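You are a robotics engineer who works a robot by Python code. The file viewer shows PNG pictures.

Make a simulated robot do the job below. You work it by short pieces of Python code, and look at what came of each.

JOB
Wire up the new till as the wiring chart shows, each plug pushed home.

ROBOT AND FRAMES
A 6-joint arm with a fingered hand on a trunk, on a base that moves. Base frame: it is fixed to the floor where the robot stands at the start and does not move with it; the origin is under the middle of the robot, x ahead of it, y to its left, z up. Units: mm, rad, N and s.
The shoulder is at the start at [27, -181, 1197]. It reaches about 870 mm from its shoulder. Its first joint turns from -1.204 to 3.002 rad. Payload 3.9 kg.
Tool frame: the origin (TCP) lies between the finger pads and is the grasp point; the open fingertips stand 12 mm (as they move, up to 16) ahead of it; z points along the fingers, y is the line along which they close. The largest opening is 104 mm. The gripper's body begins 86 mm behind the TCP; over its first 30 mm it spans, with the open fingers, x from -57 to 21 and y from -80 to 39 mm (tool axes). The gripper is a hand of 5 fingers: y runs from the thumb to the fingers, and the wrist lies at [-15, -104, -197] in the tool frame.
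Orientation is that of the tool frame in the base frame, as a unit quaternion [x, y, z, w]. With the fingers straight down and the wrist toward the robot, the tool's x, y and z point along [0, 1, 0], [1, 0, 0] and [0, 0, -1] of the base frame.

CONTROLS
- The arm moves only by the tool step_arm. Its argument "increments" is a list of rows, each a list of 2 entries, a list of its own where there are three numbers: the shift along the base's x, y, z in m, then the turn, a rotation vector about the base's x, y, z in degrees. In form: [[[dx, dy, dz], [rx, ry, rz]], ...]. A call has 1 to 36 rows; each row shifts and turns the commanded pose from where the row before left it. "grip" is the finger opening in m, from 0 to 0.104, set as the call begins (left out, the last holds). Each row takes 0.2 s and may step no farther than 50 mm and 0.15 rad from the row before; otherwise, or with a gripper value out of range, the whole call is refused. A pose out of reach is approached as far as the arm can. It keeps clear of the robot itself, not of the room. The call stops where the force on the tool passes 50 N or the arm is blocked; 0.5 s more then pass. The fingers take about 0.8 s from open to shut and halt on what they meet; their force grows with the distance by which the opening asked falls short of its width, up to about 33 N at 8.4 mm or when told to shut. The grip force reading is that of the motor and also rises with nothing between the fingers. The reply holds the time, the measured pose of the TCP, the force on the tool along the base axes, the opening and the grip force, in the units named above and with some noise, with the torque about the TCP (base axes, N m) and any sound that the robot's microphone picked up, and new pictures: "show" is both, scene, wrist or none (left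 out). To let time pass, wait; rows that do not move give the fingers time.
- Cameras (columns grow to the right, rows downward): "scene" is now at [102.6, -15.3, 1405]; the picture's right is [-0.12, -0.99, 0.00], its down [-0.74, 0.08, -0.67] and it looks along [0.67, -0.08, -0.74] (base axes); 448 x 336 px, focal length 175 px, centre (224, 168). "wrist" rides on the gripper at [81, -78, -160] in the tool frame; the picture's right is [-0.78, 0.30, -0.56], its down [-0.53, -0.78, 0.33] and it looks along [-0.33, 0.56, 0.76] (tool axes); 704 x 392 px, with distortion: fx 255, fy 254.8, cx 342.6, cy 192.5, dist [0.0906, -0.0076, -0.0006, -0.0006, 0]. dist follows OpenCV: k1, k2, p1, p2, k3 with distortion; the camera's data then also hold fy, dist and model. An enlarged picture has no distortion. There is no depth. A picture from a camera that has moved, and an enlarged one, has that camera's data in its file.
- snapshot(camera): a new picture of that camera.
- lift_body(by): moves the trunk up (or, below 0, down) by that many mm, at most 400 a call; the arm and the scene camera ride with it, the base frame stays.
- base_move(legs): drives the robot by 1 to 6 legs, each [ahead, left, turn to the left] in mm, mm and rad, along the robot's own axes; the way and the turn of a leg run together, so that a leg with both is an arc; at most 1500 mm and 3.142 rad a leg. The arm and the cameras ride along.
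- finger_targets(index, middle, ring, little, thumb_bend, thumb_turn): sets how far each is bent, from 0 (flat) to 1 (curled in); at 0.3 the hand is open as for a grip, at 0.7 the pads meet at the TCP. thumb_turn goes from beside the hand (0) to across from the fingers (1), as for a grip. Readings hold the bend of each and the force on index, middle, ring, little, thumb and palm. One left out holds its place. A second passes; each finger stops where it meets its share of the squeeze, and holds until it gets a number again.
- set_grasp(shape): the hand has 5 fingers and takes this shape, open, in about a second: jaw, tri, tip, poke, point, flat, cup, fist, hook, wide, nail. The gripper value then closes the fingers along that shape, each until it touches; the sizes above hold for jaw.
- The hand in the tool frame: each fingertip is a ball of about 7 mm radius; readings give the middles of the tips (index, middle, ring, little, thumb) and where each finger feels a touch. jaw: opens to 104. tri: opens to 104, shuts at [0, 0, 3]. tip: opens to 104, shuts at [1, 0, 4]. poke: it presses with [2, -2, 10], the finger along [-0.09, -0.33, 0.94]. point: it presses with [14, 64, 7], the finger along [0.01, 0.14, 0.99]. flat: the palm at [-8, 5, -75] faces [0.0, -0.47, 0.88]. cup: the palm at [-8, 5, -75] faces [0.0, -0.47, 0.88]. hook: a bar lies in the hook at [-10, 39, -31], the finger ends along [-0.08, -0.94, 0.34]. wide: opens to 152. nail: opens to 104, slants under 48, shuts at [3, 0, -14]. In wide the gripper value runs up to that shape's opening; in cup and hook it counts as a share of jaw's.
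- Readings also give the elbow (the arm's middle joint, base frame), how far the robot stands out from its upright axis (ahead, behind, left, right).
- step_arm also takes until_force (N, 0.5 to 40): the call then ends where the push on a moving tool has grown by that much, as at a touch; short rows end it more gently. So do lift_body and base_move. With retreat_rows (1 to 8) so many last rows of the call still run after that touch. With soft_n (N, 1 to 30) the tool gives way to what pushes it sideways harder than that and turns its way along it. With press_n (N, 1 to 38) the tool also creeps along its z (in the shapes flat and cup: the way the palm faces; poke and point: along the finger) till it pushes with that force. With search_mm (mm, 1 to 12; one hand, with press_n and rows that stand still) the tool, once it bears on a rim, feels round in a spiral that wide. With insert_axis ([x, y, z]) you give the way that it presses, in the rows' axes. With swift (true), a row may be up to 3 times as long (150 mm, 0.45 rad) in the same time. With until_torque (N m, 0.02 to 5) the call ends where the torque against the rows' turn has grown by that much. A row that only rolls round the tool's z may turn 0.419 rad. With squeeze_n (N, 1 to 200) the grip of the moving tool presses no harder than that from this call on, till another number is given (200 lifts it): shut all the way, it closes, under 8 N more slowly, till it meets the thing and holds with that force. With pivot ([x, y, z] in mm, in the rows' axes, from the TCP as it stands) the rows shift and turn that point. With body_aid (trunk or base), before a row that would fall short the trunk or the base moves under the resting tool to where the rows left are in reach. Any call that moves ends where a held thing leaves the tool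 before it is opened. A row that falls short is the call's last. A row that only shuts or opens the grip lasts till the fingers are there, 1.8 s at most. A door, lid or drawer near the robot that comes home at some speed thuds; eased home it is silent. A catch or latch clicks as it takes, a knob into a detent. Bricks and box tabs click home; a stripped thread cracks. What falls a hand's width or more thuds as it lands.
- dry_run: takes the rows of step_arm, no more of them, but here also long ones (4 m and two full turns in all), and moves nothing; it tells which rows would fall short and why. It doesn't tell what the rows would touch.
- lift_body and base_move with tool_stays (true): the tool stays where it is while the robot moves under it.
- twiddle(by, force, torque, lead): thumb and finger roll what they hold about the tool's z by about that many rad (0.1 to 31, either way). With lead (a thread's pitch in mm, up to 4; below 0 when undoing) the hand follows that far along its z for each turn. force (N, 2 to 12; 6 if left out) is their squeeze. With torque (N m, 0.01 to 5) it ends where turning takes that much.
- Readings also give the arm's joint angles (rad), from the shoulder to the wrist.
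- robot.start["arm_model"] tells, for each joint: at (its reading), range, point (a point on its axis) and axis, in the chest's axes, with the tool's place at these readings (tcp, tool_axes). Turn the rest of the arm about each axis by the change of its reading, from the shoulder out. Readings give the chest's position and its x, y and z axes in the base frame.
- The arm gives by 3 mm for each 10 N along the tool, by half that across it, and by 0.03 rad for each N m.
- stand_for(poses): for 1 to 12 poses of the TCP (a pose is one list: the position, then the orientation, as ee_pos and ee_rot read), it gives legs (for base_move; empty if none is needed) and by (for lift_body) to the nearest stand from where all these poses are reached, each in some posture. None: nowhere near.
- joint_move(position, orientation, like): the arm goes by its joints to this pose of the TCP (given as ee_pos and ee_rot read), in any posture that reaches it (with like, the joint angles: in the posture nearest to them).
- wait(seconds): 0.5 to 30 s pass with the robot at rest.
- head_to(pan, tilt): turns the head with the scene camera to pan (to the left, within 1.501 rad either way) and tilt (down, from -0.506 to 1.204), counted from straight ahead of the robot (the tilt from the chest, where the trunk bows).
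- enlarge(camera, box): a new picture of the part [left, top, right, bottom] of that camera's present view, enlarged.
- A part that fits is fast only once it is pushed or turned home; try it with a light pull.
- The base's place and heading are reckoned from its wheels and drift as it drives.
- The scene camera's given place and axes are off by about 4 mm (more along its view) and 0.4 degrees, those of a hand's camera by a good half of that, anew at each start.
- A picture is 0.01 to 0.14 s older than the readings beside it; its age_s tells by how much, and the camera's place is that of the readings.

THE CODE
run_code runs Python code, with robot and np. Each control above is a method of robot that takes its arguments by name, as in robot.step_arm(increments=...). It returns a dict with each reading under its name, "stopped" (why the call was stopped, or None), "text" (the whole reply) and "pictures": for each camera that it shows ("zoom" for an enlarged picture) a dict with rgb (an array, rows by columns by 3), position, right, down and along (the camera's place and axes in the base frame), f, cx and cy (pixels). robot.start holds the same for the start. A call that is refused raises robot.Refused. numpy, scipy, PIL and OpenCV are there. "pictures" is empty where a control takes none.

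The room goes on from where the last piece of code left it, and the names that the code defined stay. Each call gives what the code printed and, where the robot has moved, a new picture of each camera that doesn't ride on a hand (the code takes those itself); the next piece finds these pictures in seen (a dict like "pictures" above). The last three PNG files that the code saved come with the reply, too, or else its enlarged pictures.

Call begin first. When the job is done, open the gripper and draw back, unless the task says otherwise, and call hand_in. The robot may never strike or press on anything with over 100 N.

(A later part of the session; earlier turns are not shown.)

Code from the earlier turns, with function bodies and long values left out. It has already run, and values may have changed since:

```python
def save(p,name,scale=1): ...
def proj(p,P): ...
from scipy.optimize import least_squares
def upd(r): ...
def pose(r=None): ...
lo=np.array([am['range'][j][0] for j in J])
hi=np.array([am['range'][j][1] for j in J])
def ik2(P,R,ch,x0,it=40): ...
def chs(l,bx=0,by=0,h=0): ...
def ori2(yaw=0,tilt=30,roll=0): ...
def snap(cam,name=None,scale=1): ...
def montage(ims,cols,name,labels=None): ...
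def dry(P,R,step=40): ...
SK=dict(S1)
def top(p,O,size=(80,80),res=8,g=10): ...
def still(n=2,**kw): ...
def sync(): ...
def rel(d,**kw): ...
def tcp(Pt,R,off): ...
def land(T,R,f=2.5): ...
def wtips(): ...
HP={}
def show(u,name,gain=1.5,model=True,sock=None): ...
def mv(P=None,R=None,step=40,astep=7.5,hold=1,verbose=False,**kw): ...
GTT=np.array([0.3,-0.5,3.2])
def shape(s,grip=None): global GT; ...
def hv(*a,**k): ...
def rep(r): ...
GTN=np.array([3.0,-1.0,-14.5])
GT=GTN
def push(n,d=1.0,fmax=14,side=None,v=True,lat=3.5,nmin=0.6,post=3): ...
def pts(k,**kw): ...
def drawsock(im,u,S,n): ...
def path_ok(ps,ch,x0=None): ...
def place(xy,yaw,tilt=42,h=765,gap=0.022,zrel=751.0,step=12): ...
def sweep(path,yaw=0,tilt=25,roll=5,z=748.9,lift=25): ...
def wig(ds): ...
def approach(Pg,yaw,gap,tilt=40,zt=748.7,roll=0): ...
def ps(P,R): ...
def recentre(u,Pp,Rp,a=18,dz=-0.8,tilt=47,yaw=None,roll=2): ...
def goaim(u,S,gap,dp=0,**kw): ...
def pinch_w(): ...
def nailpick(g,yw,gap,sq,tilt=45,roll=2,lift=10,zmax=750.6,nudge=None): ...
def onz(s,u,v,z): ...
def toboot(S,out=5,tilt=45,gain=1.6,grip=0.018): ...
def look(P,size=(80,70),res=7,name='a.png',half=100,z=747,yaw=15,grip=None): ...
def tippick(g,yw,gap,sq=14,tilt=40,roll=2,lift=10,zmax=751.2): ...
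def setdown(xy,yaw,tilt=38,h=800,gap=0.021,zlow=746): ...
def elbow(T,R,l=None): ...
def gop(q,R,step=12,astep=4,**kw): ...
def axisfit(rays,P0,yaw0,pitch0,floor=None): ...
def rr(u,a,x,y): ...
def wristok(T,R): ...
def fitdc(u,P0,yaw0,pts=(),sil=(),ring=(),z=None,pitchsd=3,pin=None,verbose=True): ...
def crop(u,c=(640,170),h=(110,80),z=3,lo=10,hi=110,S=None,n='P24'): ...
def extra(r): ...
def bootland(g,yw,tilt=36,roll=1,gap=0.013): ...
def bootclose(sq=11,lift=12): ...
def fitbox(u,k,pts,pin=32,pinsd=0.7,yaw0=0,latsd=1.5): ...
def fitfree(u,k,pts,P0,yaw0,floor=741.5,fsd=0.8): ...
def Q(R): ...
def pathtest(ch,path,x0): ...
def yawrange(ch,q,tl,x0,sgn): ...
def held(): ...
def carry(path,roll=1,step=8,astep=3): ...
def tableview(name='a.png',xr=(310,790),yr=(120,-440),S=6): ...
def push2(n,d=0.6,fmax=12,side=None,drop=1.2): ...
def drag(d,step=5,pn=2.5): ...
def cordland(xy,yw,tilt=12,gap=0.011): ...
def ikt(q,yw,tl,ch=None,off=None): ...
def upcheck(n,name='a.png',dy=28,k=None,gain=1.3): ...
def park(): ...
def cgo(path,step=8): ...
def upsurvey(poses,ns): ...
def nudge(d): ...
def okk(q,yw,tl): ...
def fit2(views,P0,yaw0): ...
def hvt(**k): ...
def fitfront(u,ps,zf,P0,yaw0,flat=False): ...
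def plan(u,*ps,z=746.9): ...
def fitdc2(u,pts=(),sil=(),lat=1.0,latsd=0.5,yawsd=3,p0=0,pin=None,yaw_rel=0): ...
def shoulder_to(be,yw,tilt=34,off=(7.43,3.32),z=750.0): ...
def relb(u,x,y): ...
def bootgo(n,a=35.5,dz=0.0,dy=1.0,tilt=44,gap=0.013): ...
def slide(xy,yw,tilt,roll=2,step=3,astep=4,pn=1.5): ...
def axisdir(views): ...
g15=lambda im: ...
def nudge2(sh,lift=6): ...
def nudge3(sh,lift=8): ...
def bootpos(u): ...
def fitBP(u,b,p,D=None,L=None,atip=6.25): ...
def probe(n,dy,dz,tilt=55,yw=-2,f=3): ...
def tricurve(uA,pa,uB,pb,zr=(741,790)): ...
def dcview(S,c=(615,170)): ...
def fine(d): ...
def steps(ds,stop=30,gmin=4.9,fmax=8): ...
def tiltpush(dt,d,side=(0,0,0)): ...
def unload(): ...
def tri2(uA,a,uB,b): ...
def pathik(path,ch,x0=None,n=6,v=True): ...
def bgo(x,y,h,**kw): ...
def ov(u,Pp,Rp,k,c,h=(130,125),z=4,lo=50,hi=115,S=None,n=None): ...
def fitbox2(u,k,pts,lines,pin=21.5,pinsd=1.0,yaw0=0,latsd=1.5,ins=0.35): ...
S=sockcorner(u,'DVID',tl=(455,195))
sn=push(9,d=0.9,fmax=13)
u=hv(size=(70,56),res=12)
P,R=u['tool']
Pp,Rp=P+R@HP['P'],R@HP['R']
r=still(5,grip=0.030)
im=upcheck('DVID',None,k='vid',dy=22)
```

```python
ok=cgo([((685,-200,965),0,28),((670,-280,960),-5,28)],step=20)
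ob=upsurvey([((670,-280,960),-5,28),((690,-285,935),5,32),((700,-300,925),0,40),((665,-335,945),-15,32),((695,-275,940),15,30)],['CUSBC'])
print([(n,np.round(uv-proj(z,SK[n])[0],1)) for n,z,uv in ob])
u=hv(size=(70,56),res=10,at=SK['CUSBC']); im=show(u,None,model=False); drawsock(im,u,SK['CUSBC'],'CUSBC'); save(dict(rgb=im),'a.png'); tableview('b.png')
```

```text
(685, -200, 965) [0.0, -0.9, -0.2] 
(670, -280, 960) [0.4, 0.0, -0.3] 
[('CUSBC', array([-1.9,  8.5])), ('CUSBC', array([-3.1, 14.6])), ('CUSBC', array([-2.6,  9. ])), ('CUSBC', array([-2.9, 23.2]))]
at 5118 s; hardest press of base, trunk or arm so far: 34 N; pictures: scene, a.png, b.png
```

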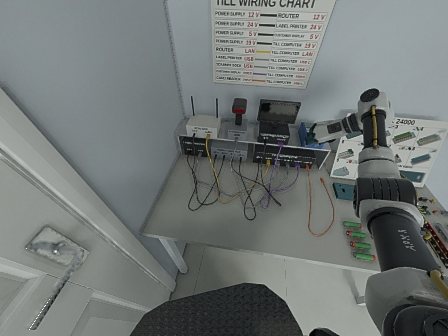

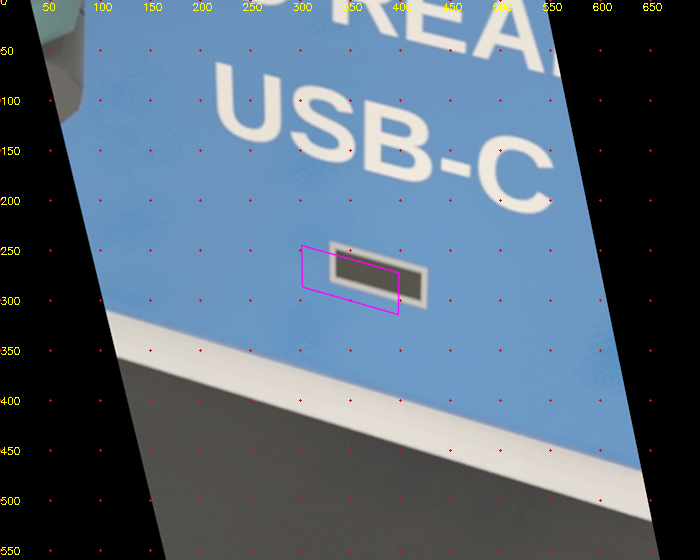

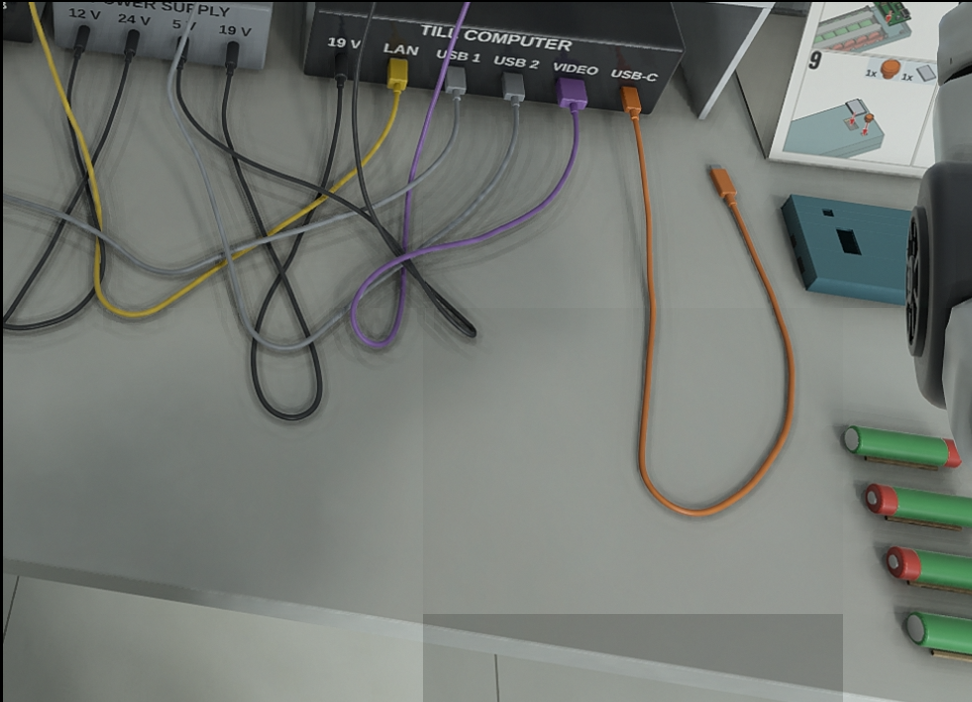

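```python
s=least_squares(lambda X: np.concatenate([(proj(z,X)[0]-uv)/z['f']*np.linalg.norm(X-z['position']) for n,z,uv in ob]),SK['CUSBC']); print(s.x,SK['CUSBC'],s.fun.round(1))
CU=s.x.copy()
def iks(q,yw,tl,b,l=0,off=None):
    R=ori2(yw,tl,1); T=tcp(q,R,GTT if off is None else off); ch=chs(l,b[0],b[1],np.degrees(b[2])); best=None
    for x0 in ([0.5,0.5,1.3,1.0,-1.4,-1.2],[0.2,0.9,1.0,1.6,-1.2,-1.8],[0.8,0.2,0.8,0.6,-1.5,-1.8]):
        x,e,el=ik2(T,R,ch,np.array(x0),120); m=np.min(np.minimum(x-lo,hi-x))
        c=(e>1,-min(m,0.3),x,e,el)
        if best is None or c[:2]<best[:2]: best=c
    return 'X' if best[0] else 'ok(m%.2f j3 %.2f)'%(-best[1],best[2][2])
for b in [(-22,14,0.318),(0,0,0.15),(0,-40,0.1),(0,-100,0.2),(0,-100,0.0)]:
    print(b,'pick',iks([675,-390,749],0,10,b,off=GTN),iks([675,-390,749],0,30,b,off=GTN),'| pil',[iks(q,yw,35,b) for q,yw in (([500,-312,748],90),([500,-312,748],70),([560,-312,748],70),([450,-312,748],80))],'| ins',iks([735,-315,894],-2,45,b))
```

```text
[ 755.95 -313.94  891.04] [ 750.24 -313.35  894.51] [ 0.5  0.  -0.2  0.1 -0.   0.1 -0.2 -0.3]
(-22, 14, 0.318) pick X X | pil ['X', 'X', 'X', 'X'] | ins ok(m0.30 j3 0.96)
(0, 0, 0.15) pick X X | pil ['X', 'X', 'X', 'X'] | ins ok(m0.30 j3 0.99)
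(0, -40, 0.1) pick X X | pil ['X', 'X', 'X', 'X'] | ins ok(m0.30 j3 1.05)
(0, -100, 0.2) pick X ok(m0.30 j3 0.47) | pil ['X', 'X', 'X', 'X'] | ins ok(m0.30 j3 1.29)
(0, -100, 0.0) pick X X | pil ['X', 'X', 'X', 'X'] | ins ok(m0.30 j3 1.02)
at 5118 s; hardest press of base, trunk or arm so far: 34 N; pictures: none, as the robot has not moved
```

```python
def iks(q,yw,tl,b,l=0,off=None):
    R=ori2(yw,tl,1); T=tcp(q,R,GTT if off is None else off); ch=chs(l,b[0],b[1],np.degrees(b[2])); best=None
    for x0 in ([0.5,0.5,1.3,1.0,-1.4,-1.2],[0.2,0.9,1.0,1.6,-1.2,-1.8],[0.8,0.2,0.8,0.6,-1.5,-1.8]):
        x,e,el=ik2(T,R,ch,np.array(x0),120); m=np.min(np.minimum(x-lo,hi-x))
        c=(e>1,-min(m,0.3),x,e,el)
        if best is None or c[:2]<best[:2]: best=c
    return 'X' if best[0] else '(m%.1f j3 %.1f el%s)'%(-best[1],best[2][2],best[4].round().astype(int).tolist())
for b in [(-22,14,0.318),(-22,0,0.15),(-20,-60,0.15)]:
  for l in (-80,-150):
    print(b,l,'pick',iks([675,-390,749],0,10,b,l,off=GTN),iks([675,-390,749],0,25,b,l,off=GTN),'| pil',[iks(q,yw,35,b,l) for q,yw in (([500,-312,748],90),([500,-312,748],70),([560,-312,748],70),([450,-312,748],80),([560,-270,748],45))],'| ins',iks([735,-315,894],-2,45,b,l))
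```

```text
(-22, 14, 0.318) -80 pick X X | pil ['X', 'X', 'X', 'X', '(m0.3 j3 1.3 el[250, -382, 944])'] | ins (m0.3 j3 1.3 el[298, -361, 971])
(-22, 14, 0.318) -150 pick X (m0.3 j3 0.9 el[332, -354, 909]) | pil ['X', '(m0.1 j3 1.4 el[252, -424, 946])', 'X', '(m0.0 j3 1.5 el[257, -430, 1059])', '(m0.3 j3 1.5 el[249, -426, 948])'] | ins (m0.3 j3 1.4 el[309, -382, 927])
(-22, 0, 0.15) -80 pick X X | pil ['X', 'X', 'X', 'X', '(m0.1 j3 1.2 el[255, -347, 901])'] | ins (m0.3 j3 1.2 el[312, -326, 953])
(-22, 0, 0.15) -150 pick X (m0.3 j3 0.8 el[337, -345, 900]) | pil ['X', 'X', 'X', 'X', '(m0.1 j3 1.5 el[257, -389, 846])'] | ins (m0.3 j3 1.4 el[334, -343, 891])
(-20, -60, 0.15) -80 pick X (m0.3 j3 0.7 el[330, -364, 959]) | pil ['X', 'X', 'X', 'X', '(m0.1 j3 1.4 el[251, -383, 878])'] | ins (m0.3 j3 1.3 el[313, -359, 928])
(-20, -60, 0.15) -150 pick (m0.2 j3 0.6 el[379, -356, 929]) (m0.3 j3 1.1 el[320, -397, 859]) | pil ['X', 'X', 'X', 'X', '(m0.1 j3 1.6 el[262, -424, 822])'] | ins (m0.3 j3 1.5 el[342, -374, 868])
at 5118 s; hardest press of base, trunk or arm so far: 34 N; pictures: none, as the robot has not moved
```

```python
b=(-22,14,0.318)
for l in (0,-80,-120,-150):
    print(l,'pick',[iks([675,-390,749],yw,tl,b,l,off=GTN) for yw,tl in ((0,20),(-12,20),(-25,20))],'| pil',[iks(q,yw,tl,b,l) for q,yw,tl in (([560,-340,748],-90,35),([560,-340,748],-90,15),([600,-340,748],-90,35),([600,-340,748],-75,35))])
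ok=cgo([((660,-320,900),-10,28),((640,-350,850),-25,22)],step=20)
u=hv(size=(120,100),res=7,at=[665,-385,745],half=110); show(u,'a.png',model=False); p=snap('wrist','c.png',2)
```

```text
0 pick ['X', 'X', 'X'] | pil ['(m0.3 j3 1.5 el[146, -272, 901])', '(m0.3 j3 1.6 el[143, -339, 937])', '(m0.3 j3 1.4 el[185, -251, 907])', '(m0.3 j3 1.5 el[161, -287, 912])']
-80 pick ['X', '(m0.3 j3 0.4 el[358, -307, 1006])', '(m0.3 j3 0.9 el[298, -344, 948])'] | pil ['(m0.3 j3 1.9 el[166, -326, 841])', '(m0.3 j3 2.0 el[167, -431, 964])', '(m0.3 j3 1.7 el[201, -295, 833])', '(m0.3 j3 1.8 el[175, -349, 861])']
-120 pick ['X', '(m0.3 j3 0.9 el[324, -346, 928])', '(m0.3 j3 1.1 el[287, -373, 917])'] | pil ['(m0.3 j3 2.0 el[183, -365, 832])', 'X', '(m0.3 j3 1.9 el[216, -322, 808])', '(m0.3 j3 2.0 el[189, -393, 867])']
-150 pick ['(m0.3 j3 0.7 el[360, -330, 925])', '(m0.3 j3 1.0 el[316, -365, 902])', '(m0.3 j3 1.2 el[282, -391, 903])'] | pil ['(m0.3 j3 2.2 el[223, -442, 976])', 'X', '(m0.3 j3 2.0 el[228, -346, 798])', 'X']
(660, -320, 900) [0.2, 0.5, 0.2] 
(640, -350, 850) [0.1, 0.0, 0.4]
at 5122 s; hardest press of base, trunk or arm so far: 34 N; pictures: scene, a.png, c.png
```

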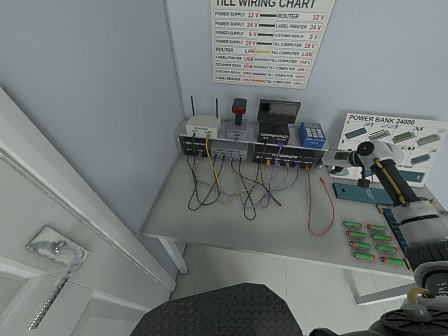

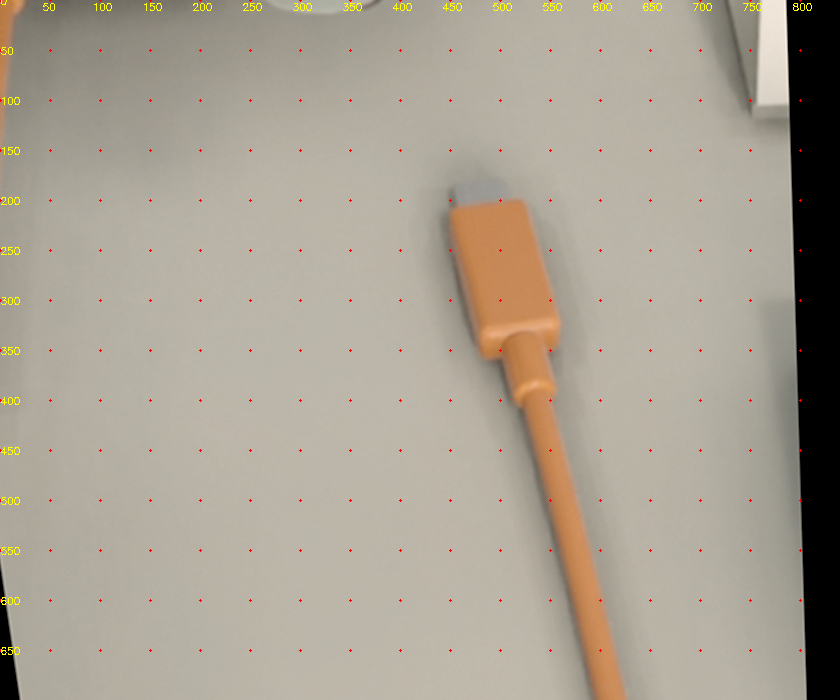

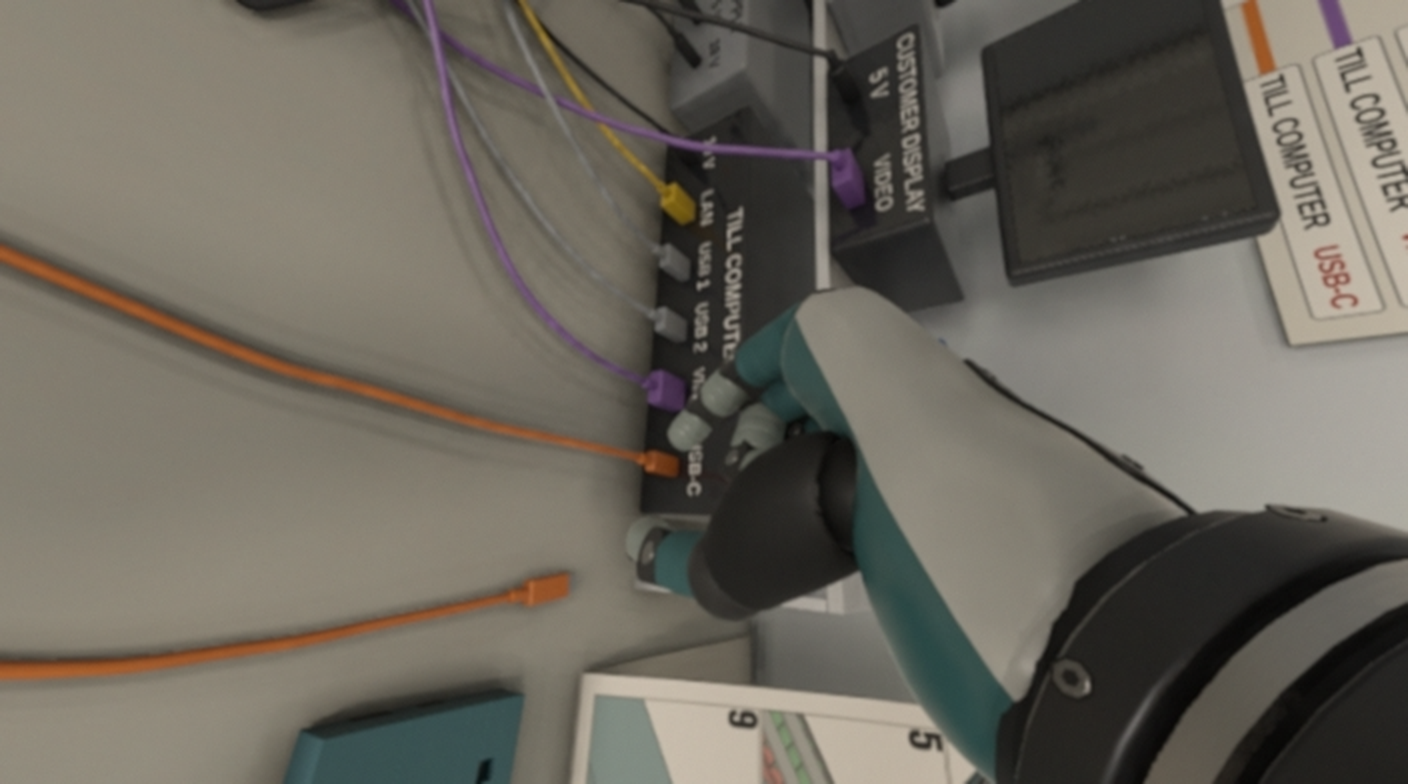

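```python
Pp,Rp=fitfree(u,'usbc',pts('usbc',ftl=(451,210),ftr=(524,201),rtr=(558,322),rtl=(482,331),rbl=(483,358),boot=(534,393)),np.array([685,-395,745.]),10)
I2=(Pp,Rp)
p=snap('wrist'); im=top(p,[600,-380,744],(240,330),3,g=20); save(dict(rgb=im),'a.png')
s_=tableview(None); im=top(s_,[540,-370,744],(320,440),2.4,g=40); save(dict(rgb=im),'b.png')
```

```text
front [ 689.62 -397.4   744.66] ypr [ 4.96 -0.98 -0.1 ] a17 [ 672.69 -398.87  744.96] res [-0.3  0.2  0.6 -0.2  0.9 -1.2 -0.4 -0.3 -1.3  0.6  0.4  0.9 -0.4 -0. ]
at 5122 s; hardest press of base, trunk or arm so far: 34 N; pictures: a.png, b.png
```

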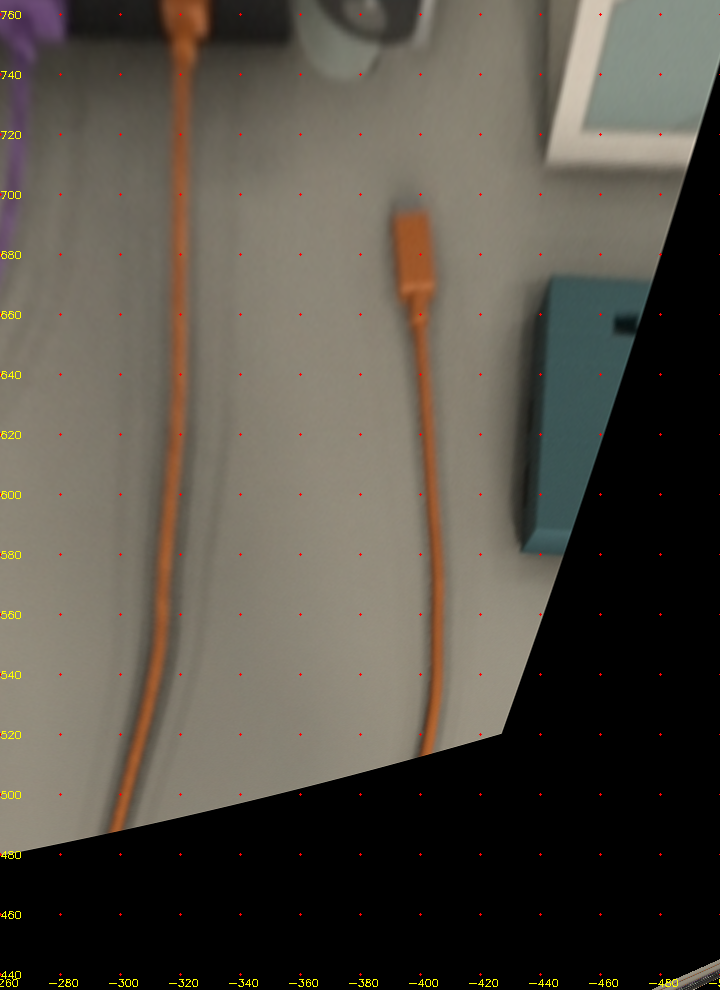

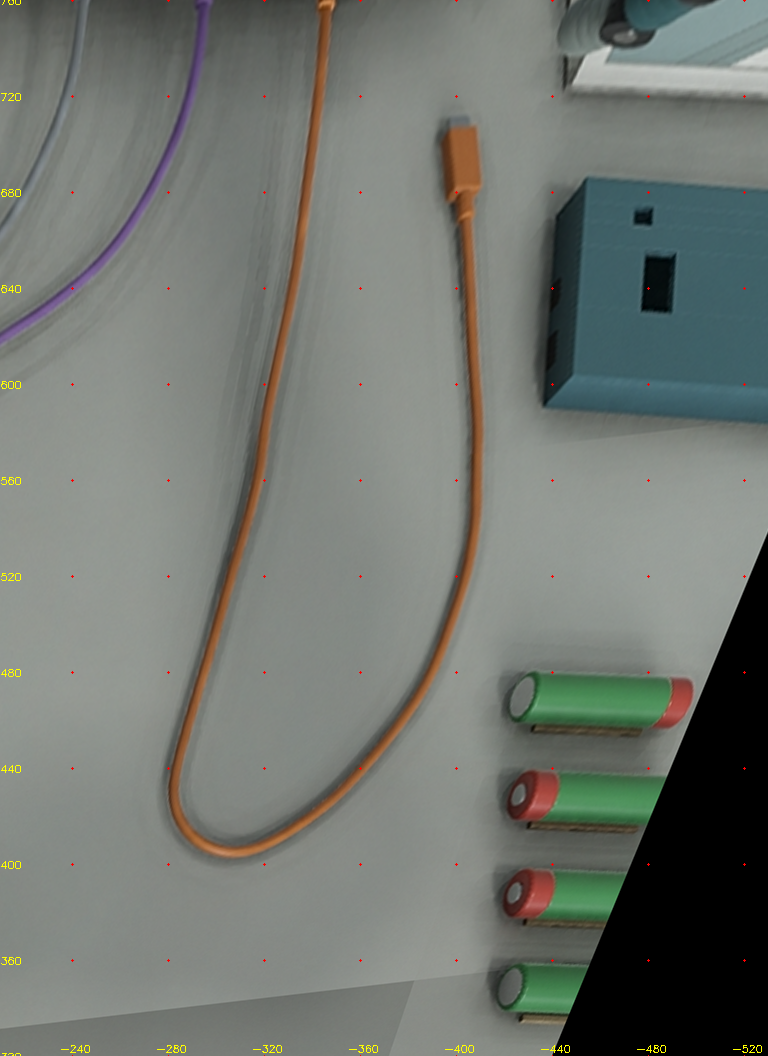

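```python
ok=cgo([((620,-350,850),-15,22)],step=20); still(3,grip=0.018)
r=upd(robot.lift_body(by=-140,tool_stays=True)); sync(); print(r['stopped'],r['chest position'],r['elbow'],r['joint angles'],r['ee_pos'])
g=I2[0]-I2[1][:,0]*14
for yw,tl in ((5,22),(0,22),(0,28),(-5,22)):
    R=ori2(yw,tl,1); T=tcp([g[0],g[1],749.5],R,GT); print(yw,tl,dry(T,R)[:60],elbow(T,R))
```

```text
(620, -350, 850) [0.0, 0.7, -0.3] 
None [-4.0, 11.5, 1105.1] [215.7, -448.7, 1082.9] [0.133, 1.513, 0.0, 1.569, 1.986, -0.915, -1.286] [620.2, -347.9, 854.2]
5 22 would fall short: row 4 (row 4: the arm is stretched; short  (-1, 0)
0 22 would fall short: row 4 (row 4: the arm is stretched; short  (-1, 0)
0 28 every row is in reach (0.61, 980)
-5 22 every row is in reach (0.44, 1002)
at 5126 s; hardest press of base, trunk or arm so far: 34 N; pictures: scene
```

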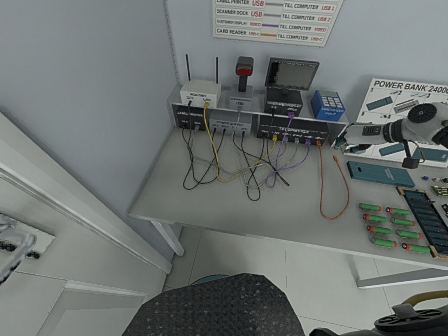

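```python
Rg=ori2(0,29,1); T=tcp([g[0],g[1],749.5],Rg,GT); mv(T+[-10,10,60],Rg,step=15,astep=5); mv(T+[0,0,30],Rg,step=8); r=mv(T+[0,0,18],Rg,step=3,until_force=2); rep(r)
u=hv(size=(110,80),res=8,at=g,half=90); show(u,'a.png',model=False); p=snap('wrist','c.png',2)
```

```text
pos [674.6, -398.1, 770.4] F [0.8, -0.6, -0.2] gap 19.2 ff [0.1, 0.0, 0.0, 0.0, 0.0] mid [ 675.91 -399.16  768.02]
at 5132 s; hardest press of base, trunk or arm so far: 34 N; pictures: scene, a.png, c.png
```

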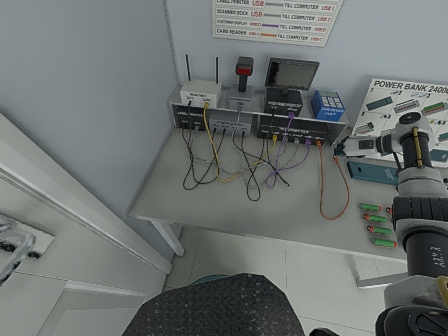

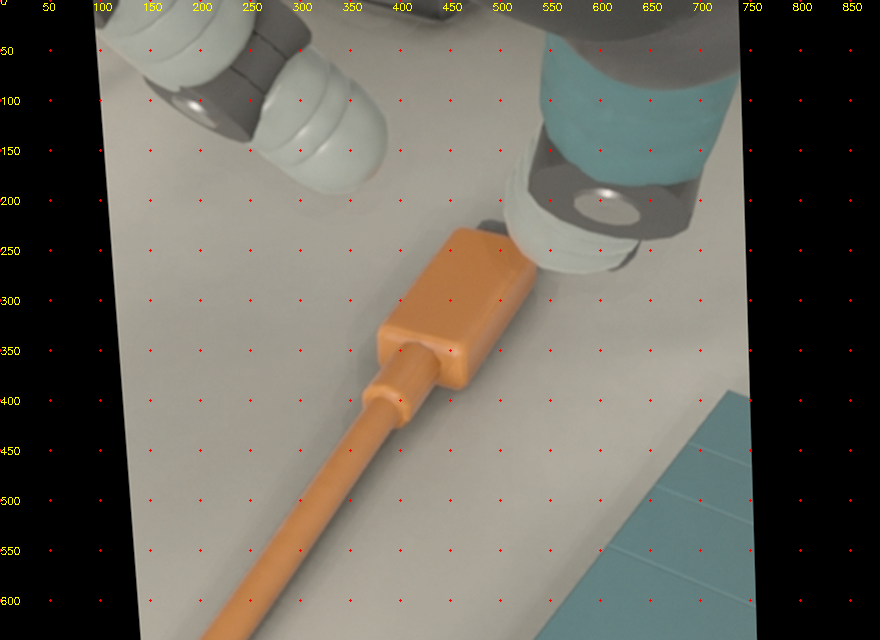

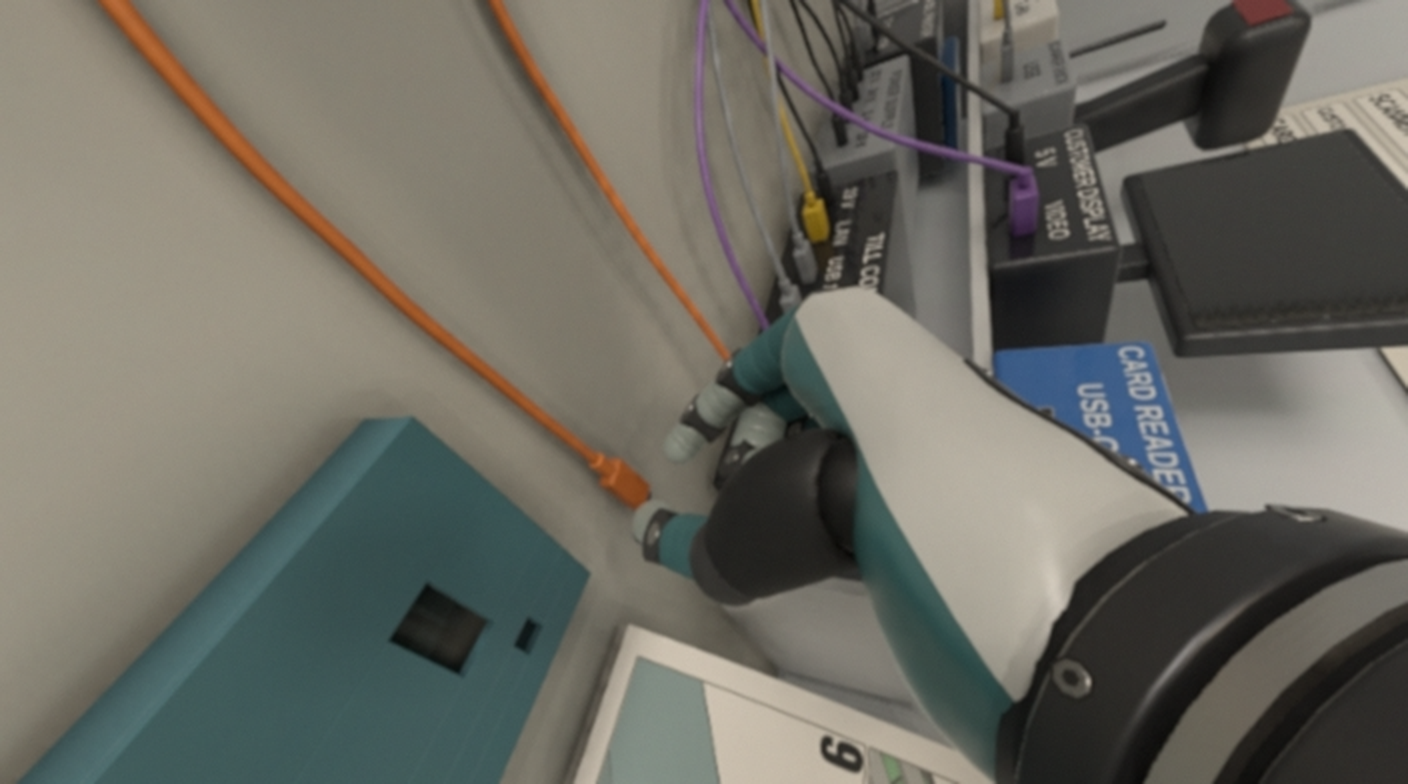

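```python
Pp,Rp=fitfree(u,'usbc',pts('usbc',ftl=(456,229),rtl=(380,328),rtr=(457,346),rbr=(459,388),boot=(387,405)),I2[0],5)
g=Pp-Rp[:,0]*13; T=tcp([g[0],g[1],749.5],Rg,GT); mv(T+[0,0,12],Rg,step=3); land(T,Rg,f=2)
r=still(4,press_n=2.5,insert_axis=[0,0,-1]); rep(r); u0=hv(size=(90,70),res=7)
r=still(7,grip=0.0,squeeze_n=6,press_n=2.5,insert_axis=[0,0,-1]); rep(r); sync(); u1=hv(size=(90,70),res=7)
if held(): slide([655,-375],0,28,pn=2)
u2=hv(size=(90,70),res=7); montage([show(x,None,model=False) for x in (u0,u1,u2)],3,'a.png')
```

```text
front [ 692.67 -398.06  744.13] ypr [ 3.89 -0.18 -2.75] a17 [ 675.71 -399.21  744.19] res [-0.3 -0.3 -1.7 -0.8  2.   0.   1.9  0.2 -1.9  0.5 -1.1 -0.5]
landed [-1.81 -0.31  1.45] tips [ 677.98 -384.07  751.93] [ 677.84 -415.66  751.12]
pos [677.4, -399.3, 752.3] F [-0.63, 0.05, 1.84] gap 19.6 ff [0.1, 0.0, 0.0, 0.1, 3.0] mid [ 678.72 -400.37  749.93] touch: [-, -, -, -, [3.1, -20.4, 12.6]] 
pos [676.7, -398.2, 753.5] F [-0.17, 0.46, 3.04] gap 2.6 ff [6.5, 0.0, 0.0, 0.1, 5.7] mid [ 678.85 -397.75  750.47] touch: [[1.0, 6.3, 5.8], -, -, -, [0.8, -6.0, 6.0]] 
pos [652.7, -375.7, 755.9] F [0.0, -0.5, 2.0] gap 0.1 ff [0.0, 0.0, 0.1, 0.0, 0.1] mid [ 654.37 -376.55  753.35]  
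None
at 5142 s; hardest press of base, trunk or arm so far: 34 N; pictures: scene, a.png
```

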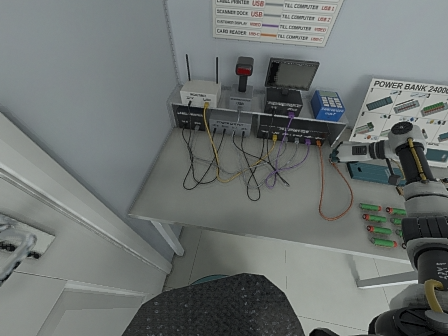

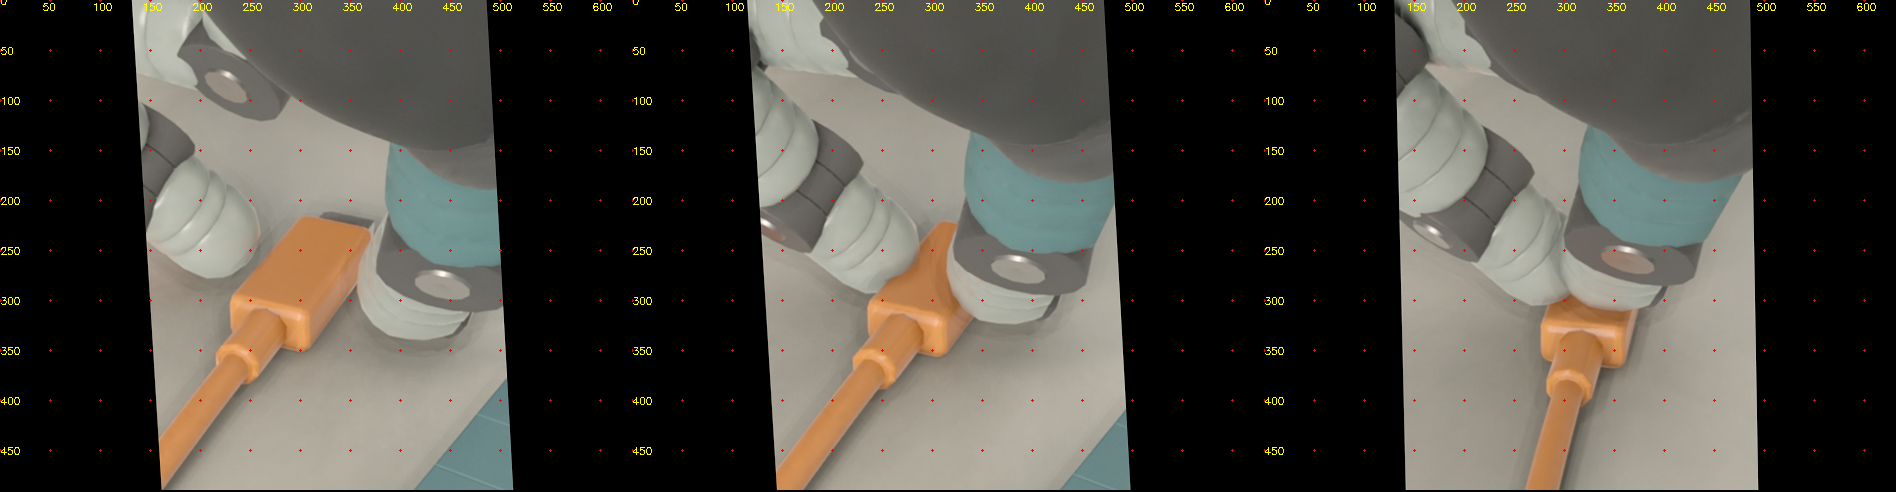

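```python
slide([622,-366],-18,27,pn=2.5); u0=hv(size=(90,70),res=7)
rel([0,0,25],step=8); shape('nail',0.020)
mv(tcp([620,-366,790],ori2(-10,20,1),GT),ori2(-10,20,1),step=10)
u=hv(size=(110,80),res=8,at=[620,-370,745],half=90); montage([show(x,None,model=False) for x in (u,u0)],2,'a.png'); p=snap('wrist','c.png',2)
```

```text
pos [621.6, -365.6, 755.6] F [0.5, 0.3, 3.0] gap 0.1 ff [0.0, 0.1, 0.0, 0.0, 0.0] mid [ 622.87 -366.92  753.03]  
None
pos [621.9, -365.0, 762.5] F [-0.8, 0.4, -0.6] T [0.02, -0.01, 0.04] gap 0.1 ff [0.0, 0.0, 0.1, 0.1, 0.0, 0.0] STOPPED: stopped in row 3: the held thing left the tool; the commanded pose is now the measured one | joints allow a turn about the tool's z of: [0.175, -1.396] ; hardest press of base, trunk or arm so far: 34 N ; stopped in row 3: the held thing left the tool; the commanded pose is now the measured one
at 5152 s; hardest press of base, trunk or arm so far: 34 N; pictures: scene, a.png, c.png
```

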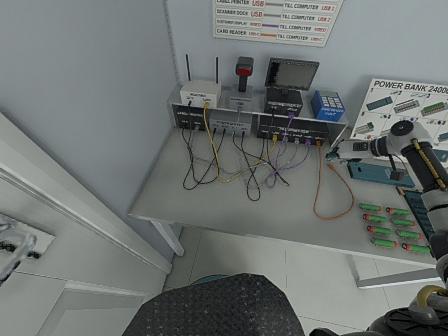

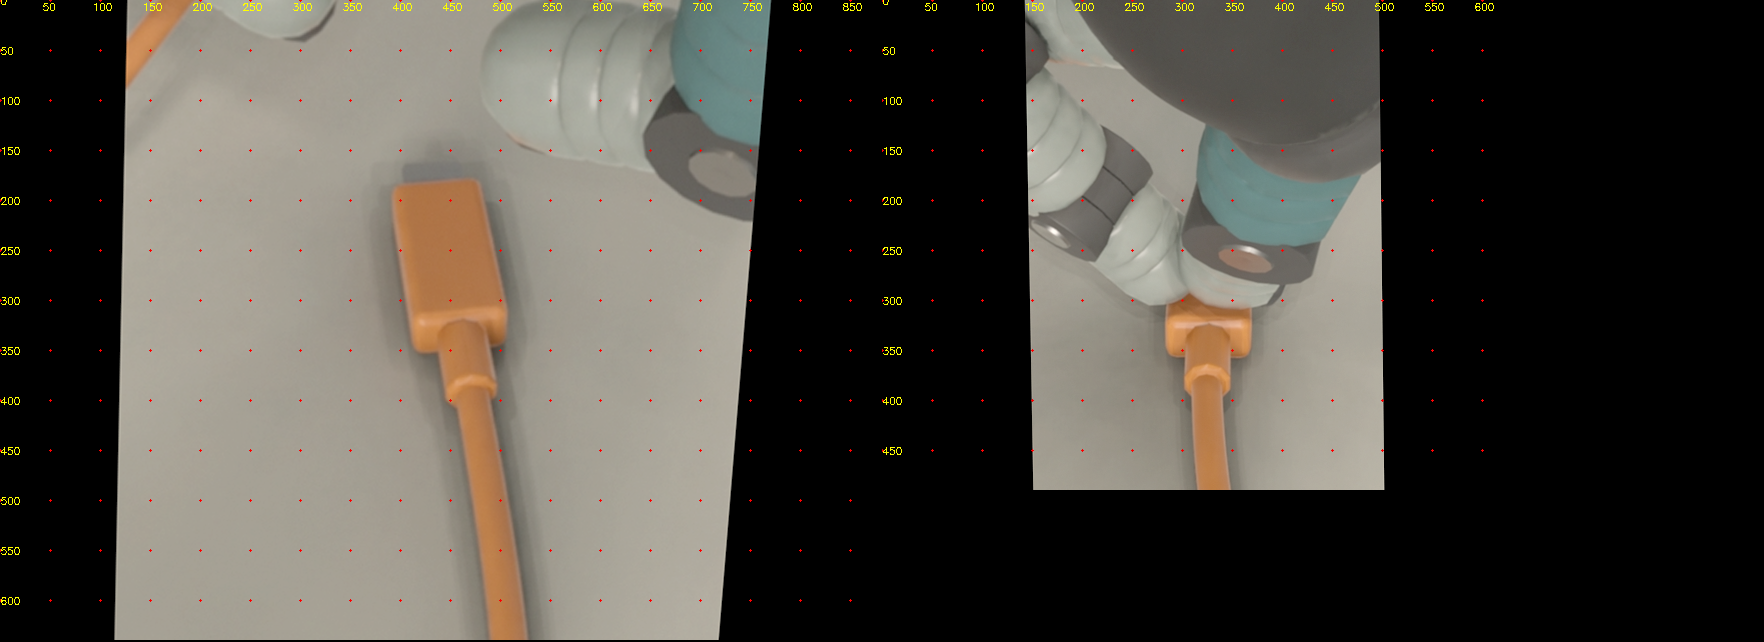

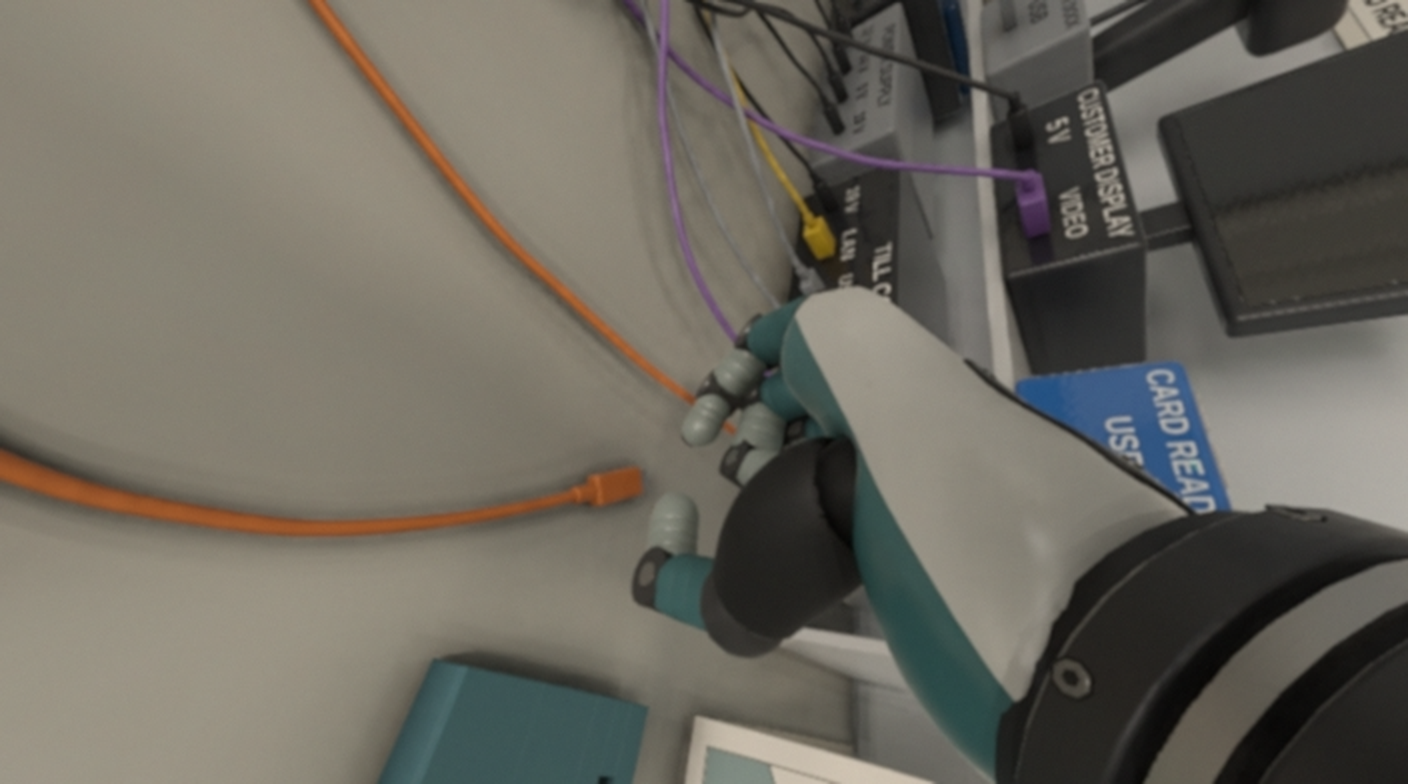

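```python
Pp,Rp=fitfree(u,'usbc',pts('usbc',ftl=(394,186),ftr=(479,180),rtr=(505,311),rtl=(416,318),rbl=(416,350),boot=(471,390)),np.array([640,-365,745.]),15)
I2=(Pp,Rp); g=Pp-Rp[:,0]*12.5; print(g)
for yw,tl in ((18,10),(18,20),(10,10),(10,18),(5,10),(0,10)):
    R=ori2(yw,tl,1); T=tcp([g[0],g[1],747.5],R,GT); print(yw,tl,dry(T,R)[:60],elbow(T,R))
p=snap('wrist'); im=top(p,[580,-380,744],(240,260),3,g=20); save(dict(rgb=im),'a.png')
```

```text
front [ 640.7  -361.15  744.61] ypr [29.19 -0.1   0.82] a17 [ 625.86 -369.44  744.64] res [ 0.   0.   0.1 -0.1  0.7 -1.  -0.5 -0.8 -0.6  0.6  0.3  1.1 -0.5  0.1]
[ 629.78 -367.25  744.63]
18 10 would fall short: row 4 (row 4: the arm is stretched; short  (-1, 0)
18 20 every row is in reach (-1, 0)
10 10 would fall short: row 3 (row 3: the arm is stretched; short  (-1, 0)
10 18 every row is in reach (0.64, 970)
5 10 every row is in reach (-1, 0)
0 10 every row is in reach (0.59, 976)
at 5152 s; hardest press of base, trunk or arm so far: 34 N; pictures: scene, a.png
```

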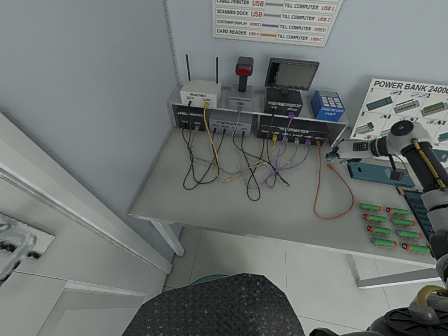

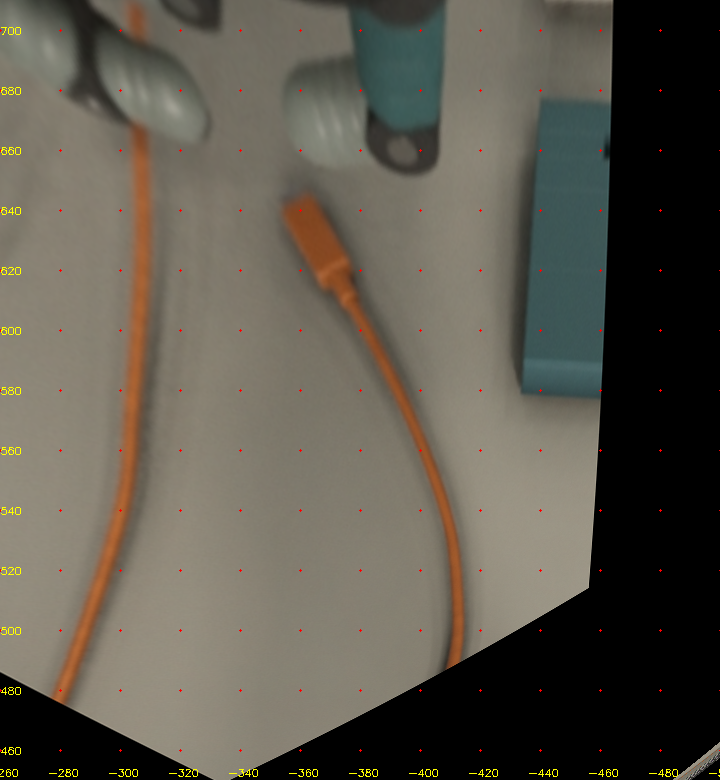

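```python
r=upd(robot.lift_body(by=-55,tool_stays=True)); sync(); print(r['stopped'],r['chest position'],r['elbow'],r['joint angles'],r['ee_pos'])
for yw,tl in ((28,18),(22,15),(18,15),(18,20)):
    R=ori2(yw,tl,1); T=tcp([g[0],g[1],747.5],R,GT); print(yw,tl,dry(T,R)[:60],elbow(T,R))
```

```text
None [15.0, 17.4, 1048.7] [240.1, -436.6, 986.9] [0.333, 1.391, 0.0, 1.44, 1.936, -1.14, -1.433] [629.9, -367.2, 777.6]
28 18 every row is in reach (0.38, 971)
22 15 every row is in reach (0.61, 941)
18 15 every row is in reach (0.75, 927)
18 20 every row is in reach (0.89, 915)
at 5154 s; hardest press of base, trunk or arm so far: 34 N; pictures: scene
```

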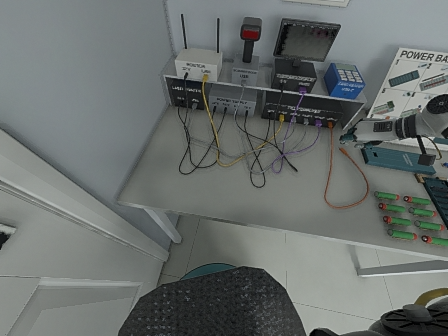

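```python
T,Rg=approach(g,22,0.021,tilt=16,roll=1,zt=749.5)
u=hv(size=(80,60),res=10,at=g); show(u,'a.png',model=False); print(wtips())
a_,b_=wtips(); print([proj(u,[x[0],x[1],745])[0].round() for x in (a_,b_,(a_+b_)/2)])
```

```text
(array([ 622.51, -351.36,  760.91]), array([ 636.65, -383.74,  762.76]))
[array([257., 234.]), array([553., 370.]), array([399., 299.])]
at 5158 s; hardest press of base, trunk or arm so far: 34 N; pictures: scene, a.png
```

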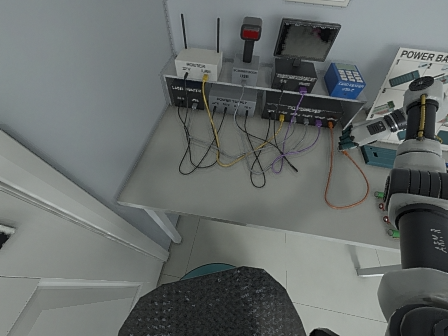

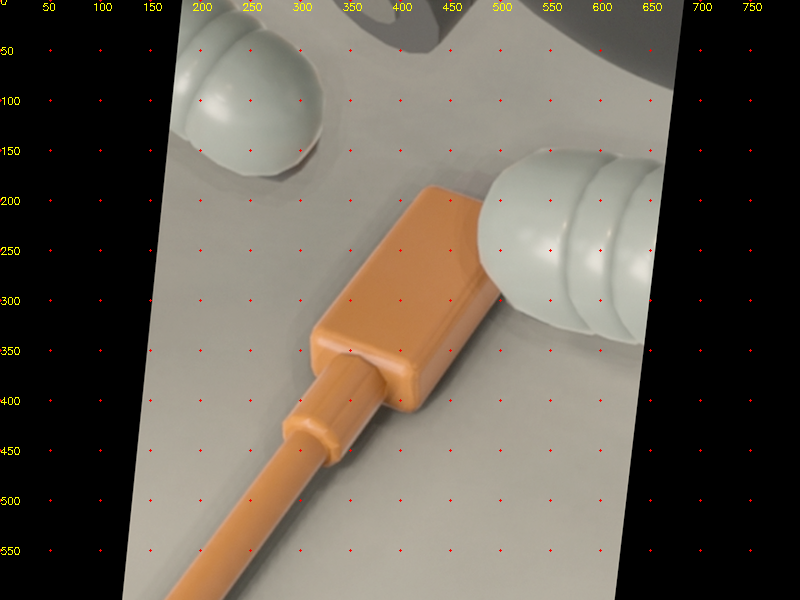

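```python
T=T+[0.7,-1.3,0]; mv(T+[0,0,10],Rg,step=3); land(T,Rg)
r=still(4,press_n=3,insert_axis=[0,0,-1]); rep(r); u0=hv(size=(80,50),res=10)
r=still(7,grip=0.0,squeeze_n=7,press_n=3,insert_axis=[0,0,-1]); rep(r)
sync(); r=rel([0,0,12],step=4); rep(r); u1=hv(size=(80,50),res=10)
montage([show(x,None,model=False,gain=1.4) for x in (u0,u1)],2,'a.png')
```

```text
landed [-0.3   0.23 -1.21] tips [ 622.97 -350.71  747.89] [ 637.82 -384.86  748.52]
pos [635.9, -364.7, 735.3] F [0.75, 0.12, 2.15] gap 20.9 ff [3.3, 0.0, 0.1, 0.0, 0.3] mid [ 630.27 -367.7   748.76] touch: [[5.6, 14.0, -6.8], -, -, -, -] 
pos [635.8, -365.0, 735.1] F [0.34, 0.15, 2.71] gap 8.6 ff [6.5, 0.0, 0.0, 0.0, 5.5] mid [ 629.66 -369.16  748.81] touch: [[0.6, 4.6, -9.8], -, -, -, [2.9, -7.5, -12.6]] 
pos [635.5, -365.3, 745.2] F [-0.3, 0.4, -0.7] gap 7.6 ff [2.2, 0.1, 0.1, 0.1, 2.2] mid [ 629.39 -370.24  757.25] touch: [[2.5, 5.6, -10.3], -, -, -, [3.9, -6.7, -12.6]]
at 5166 s; hardest press of base, trunk or arm so far: 34 N; pictures: scene, a.png
```

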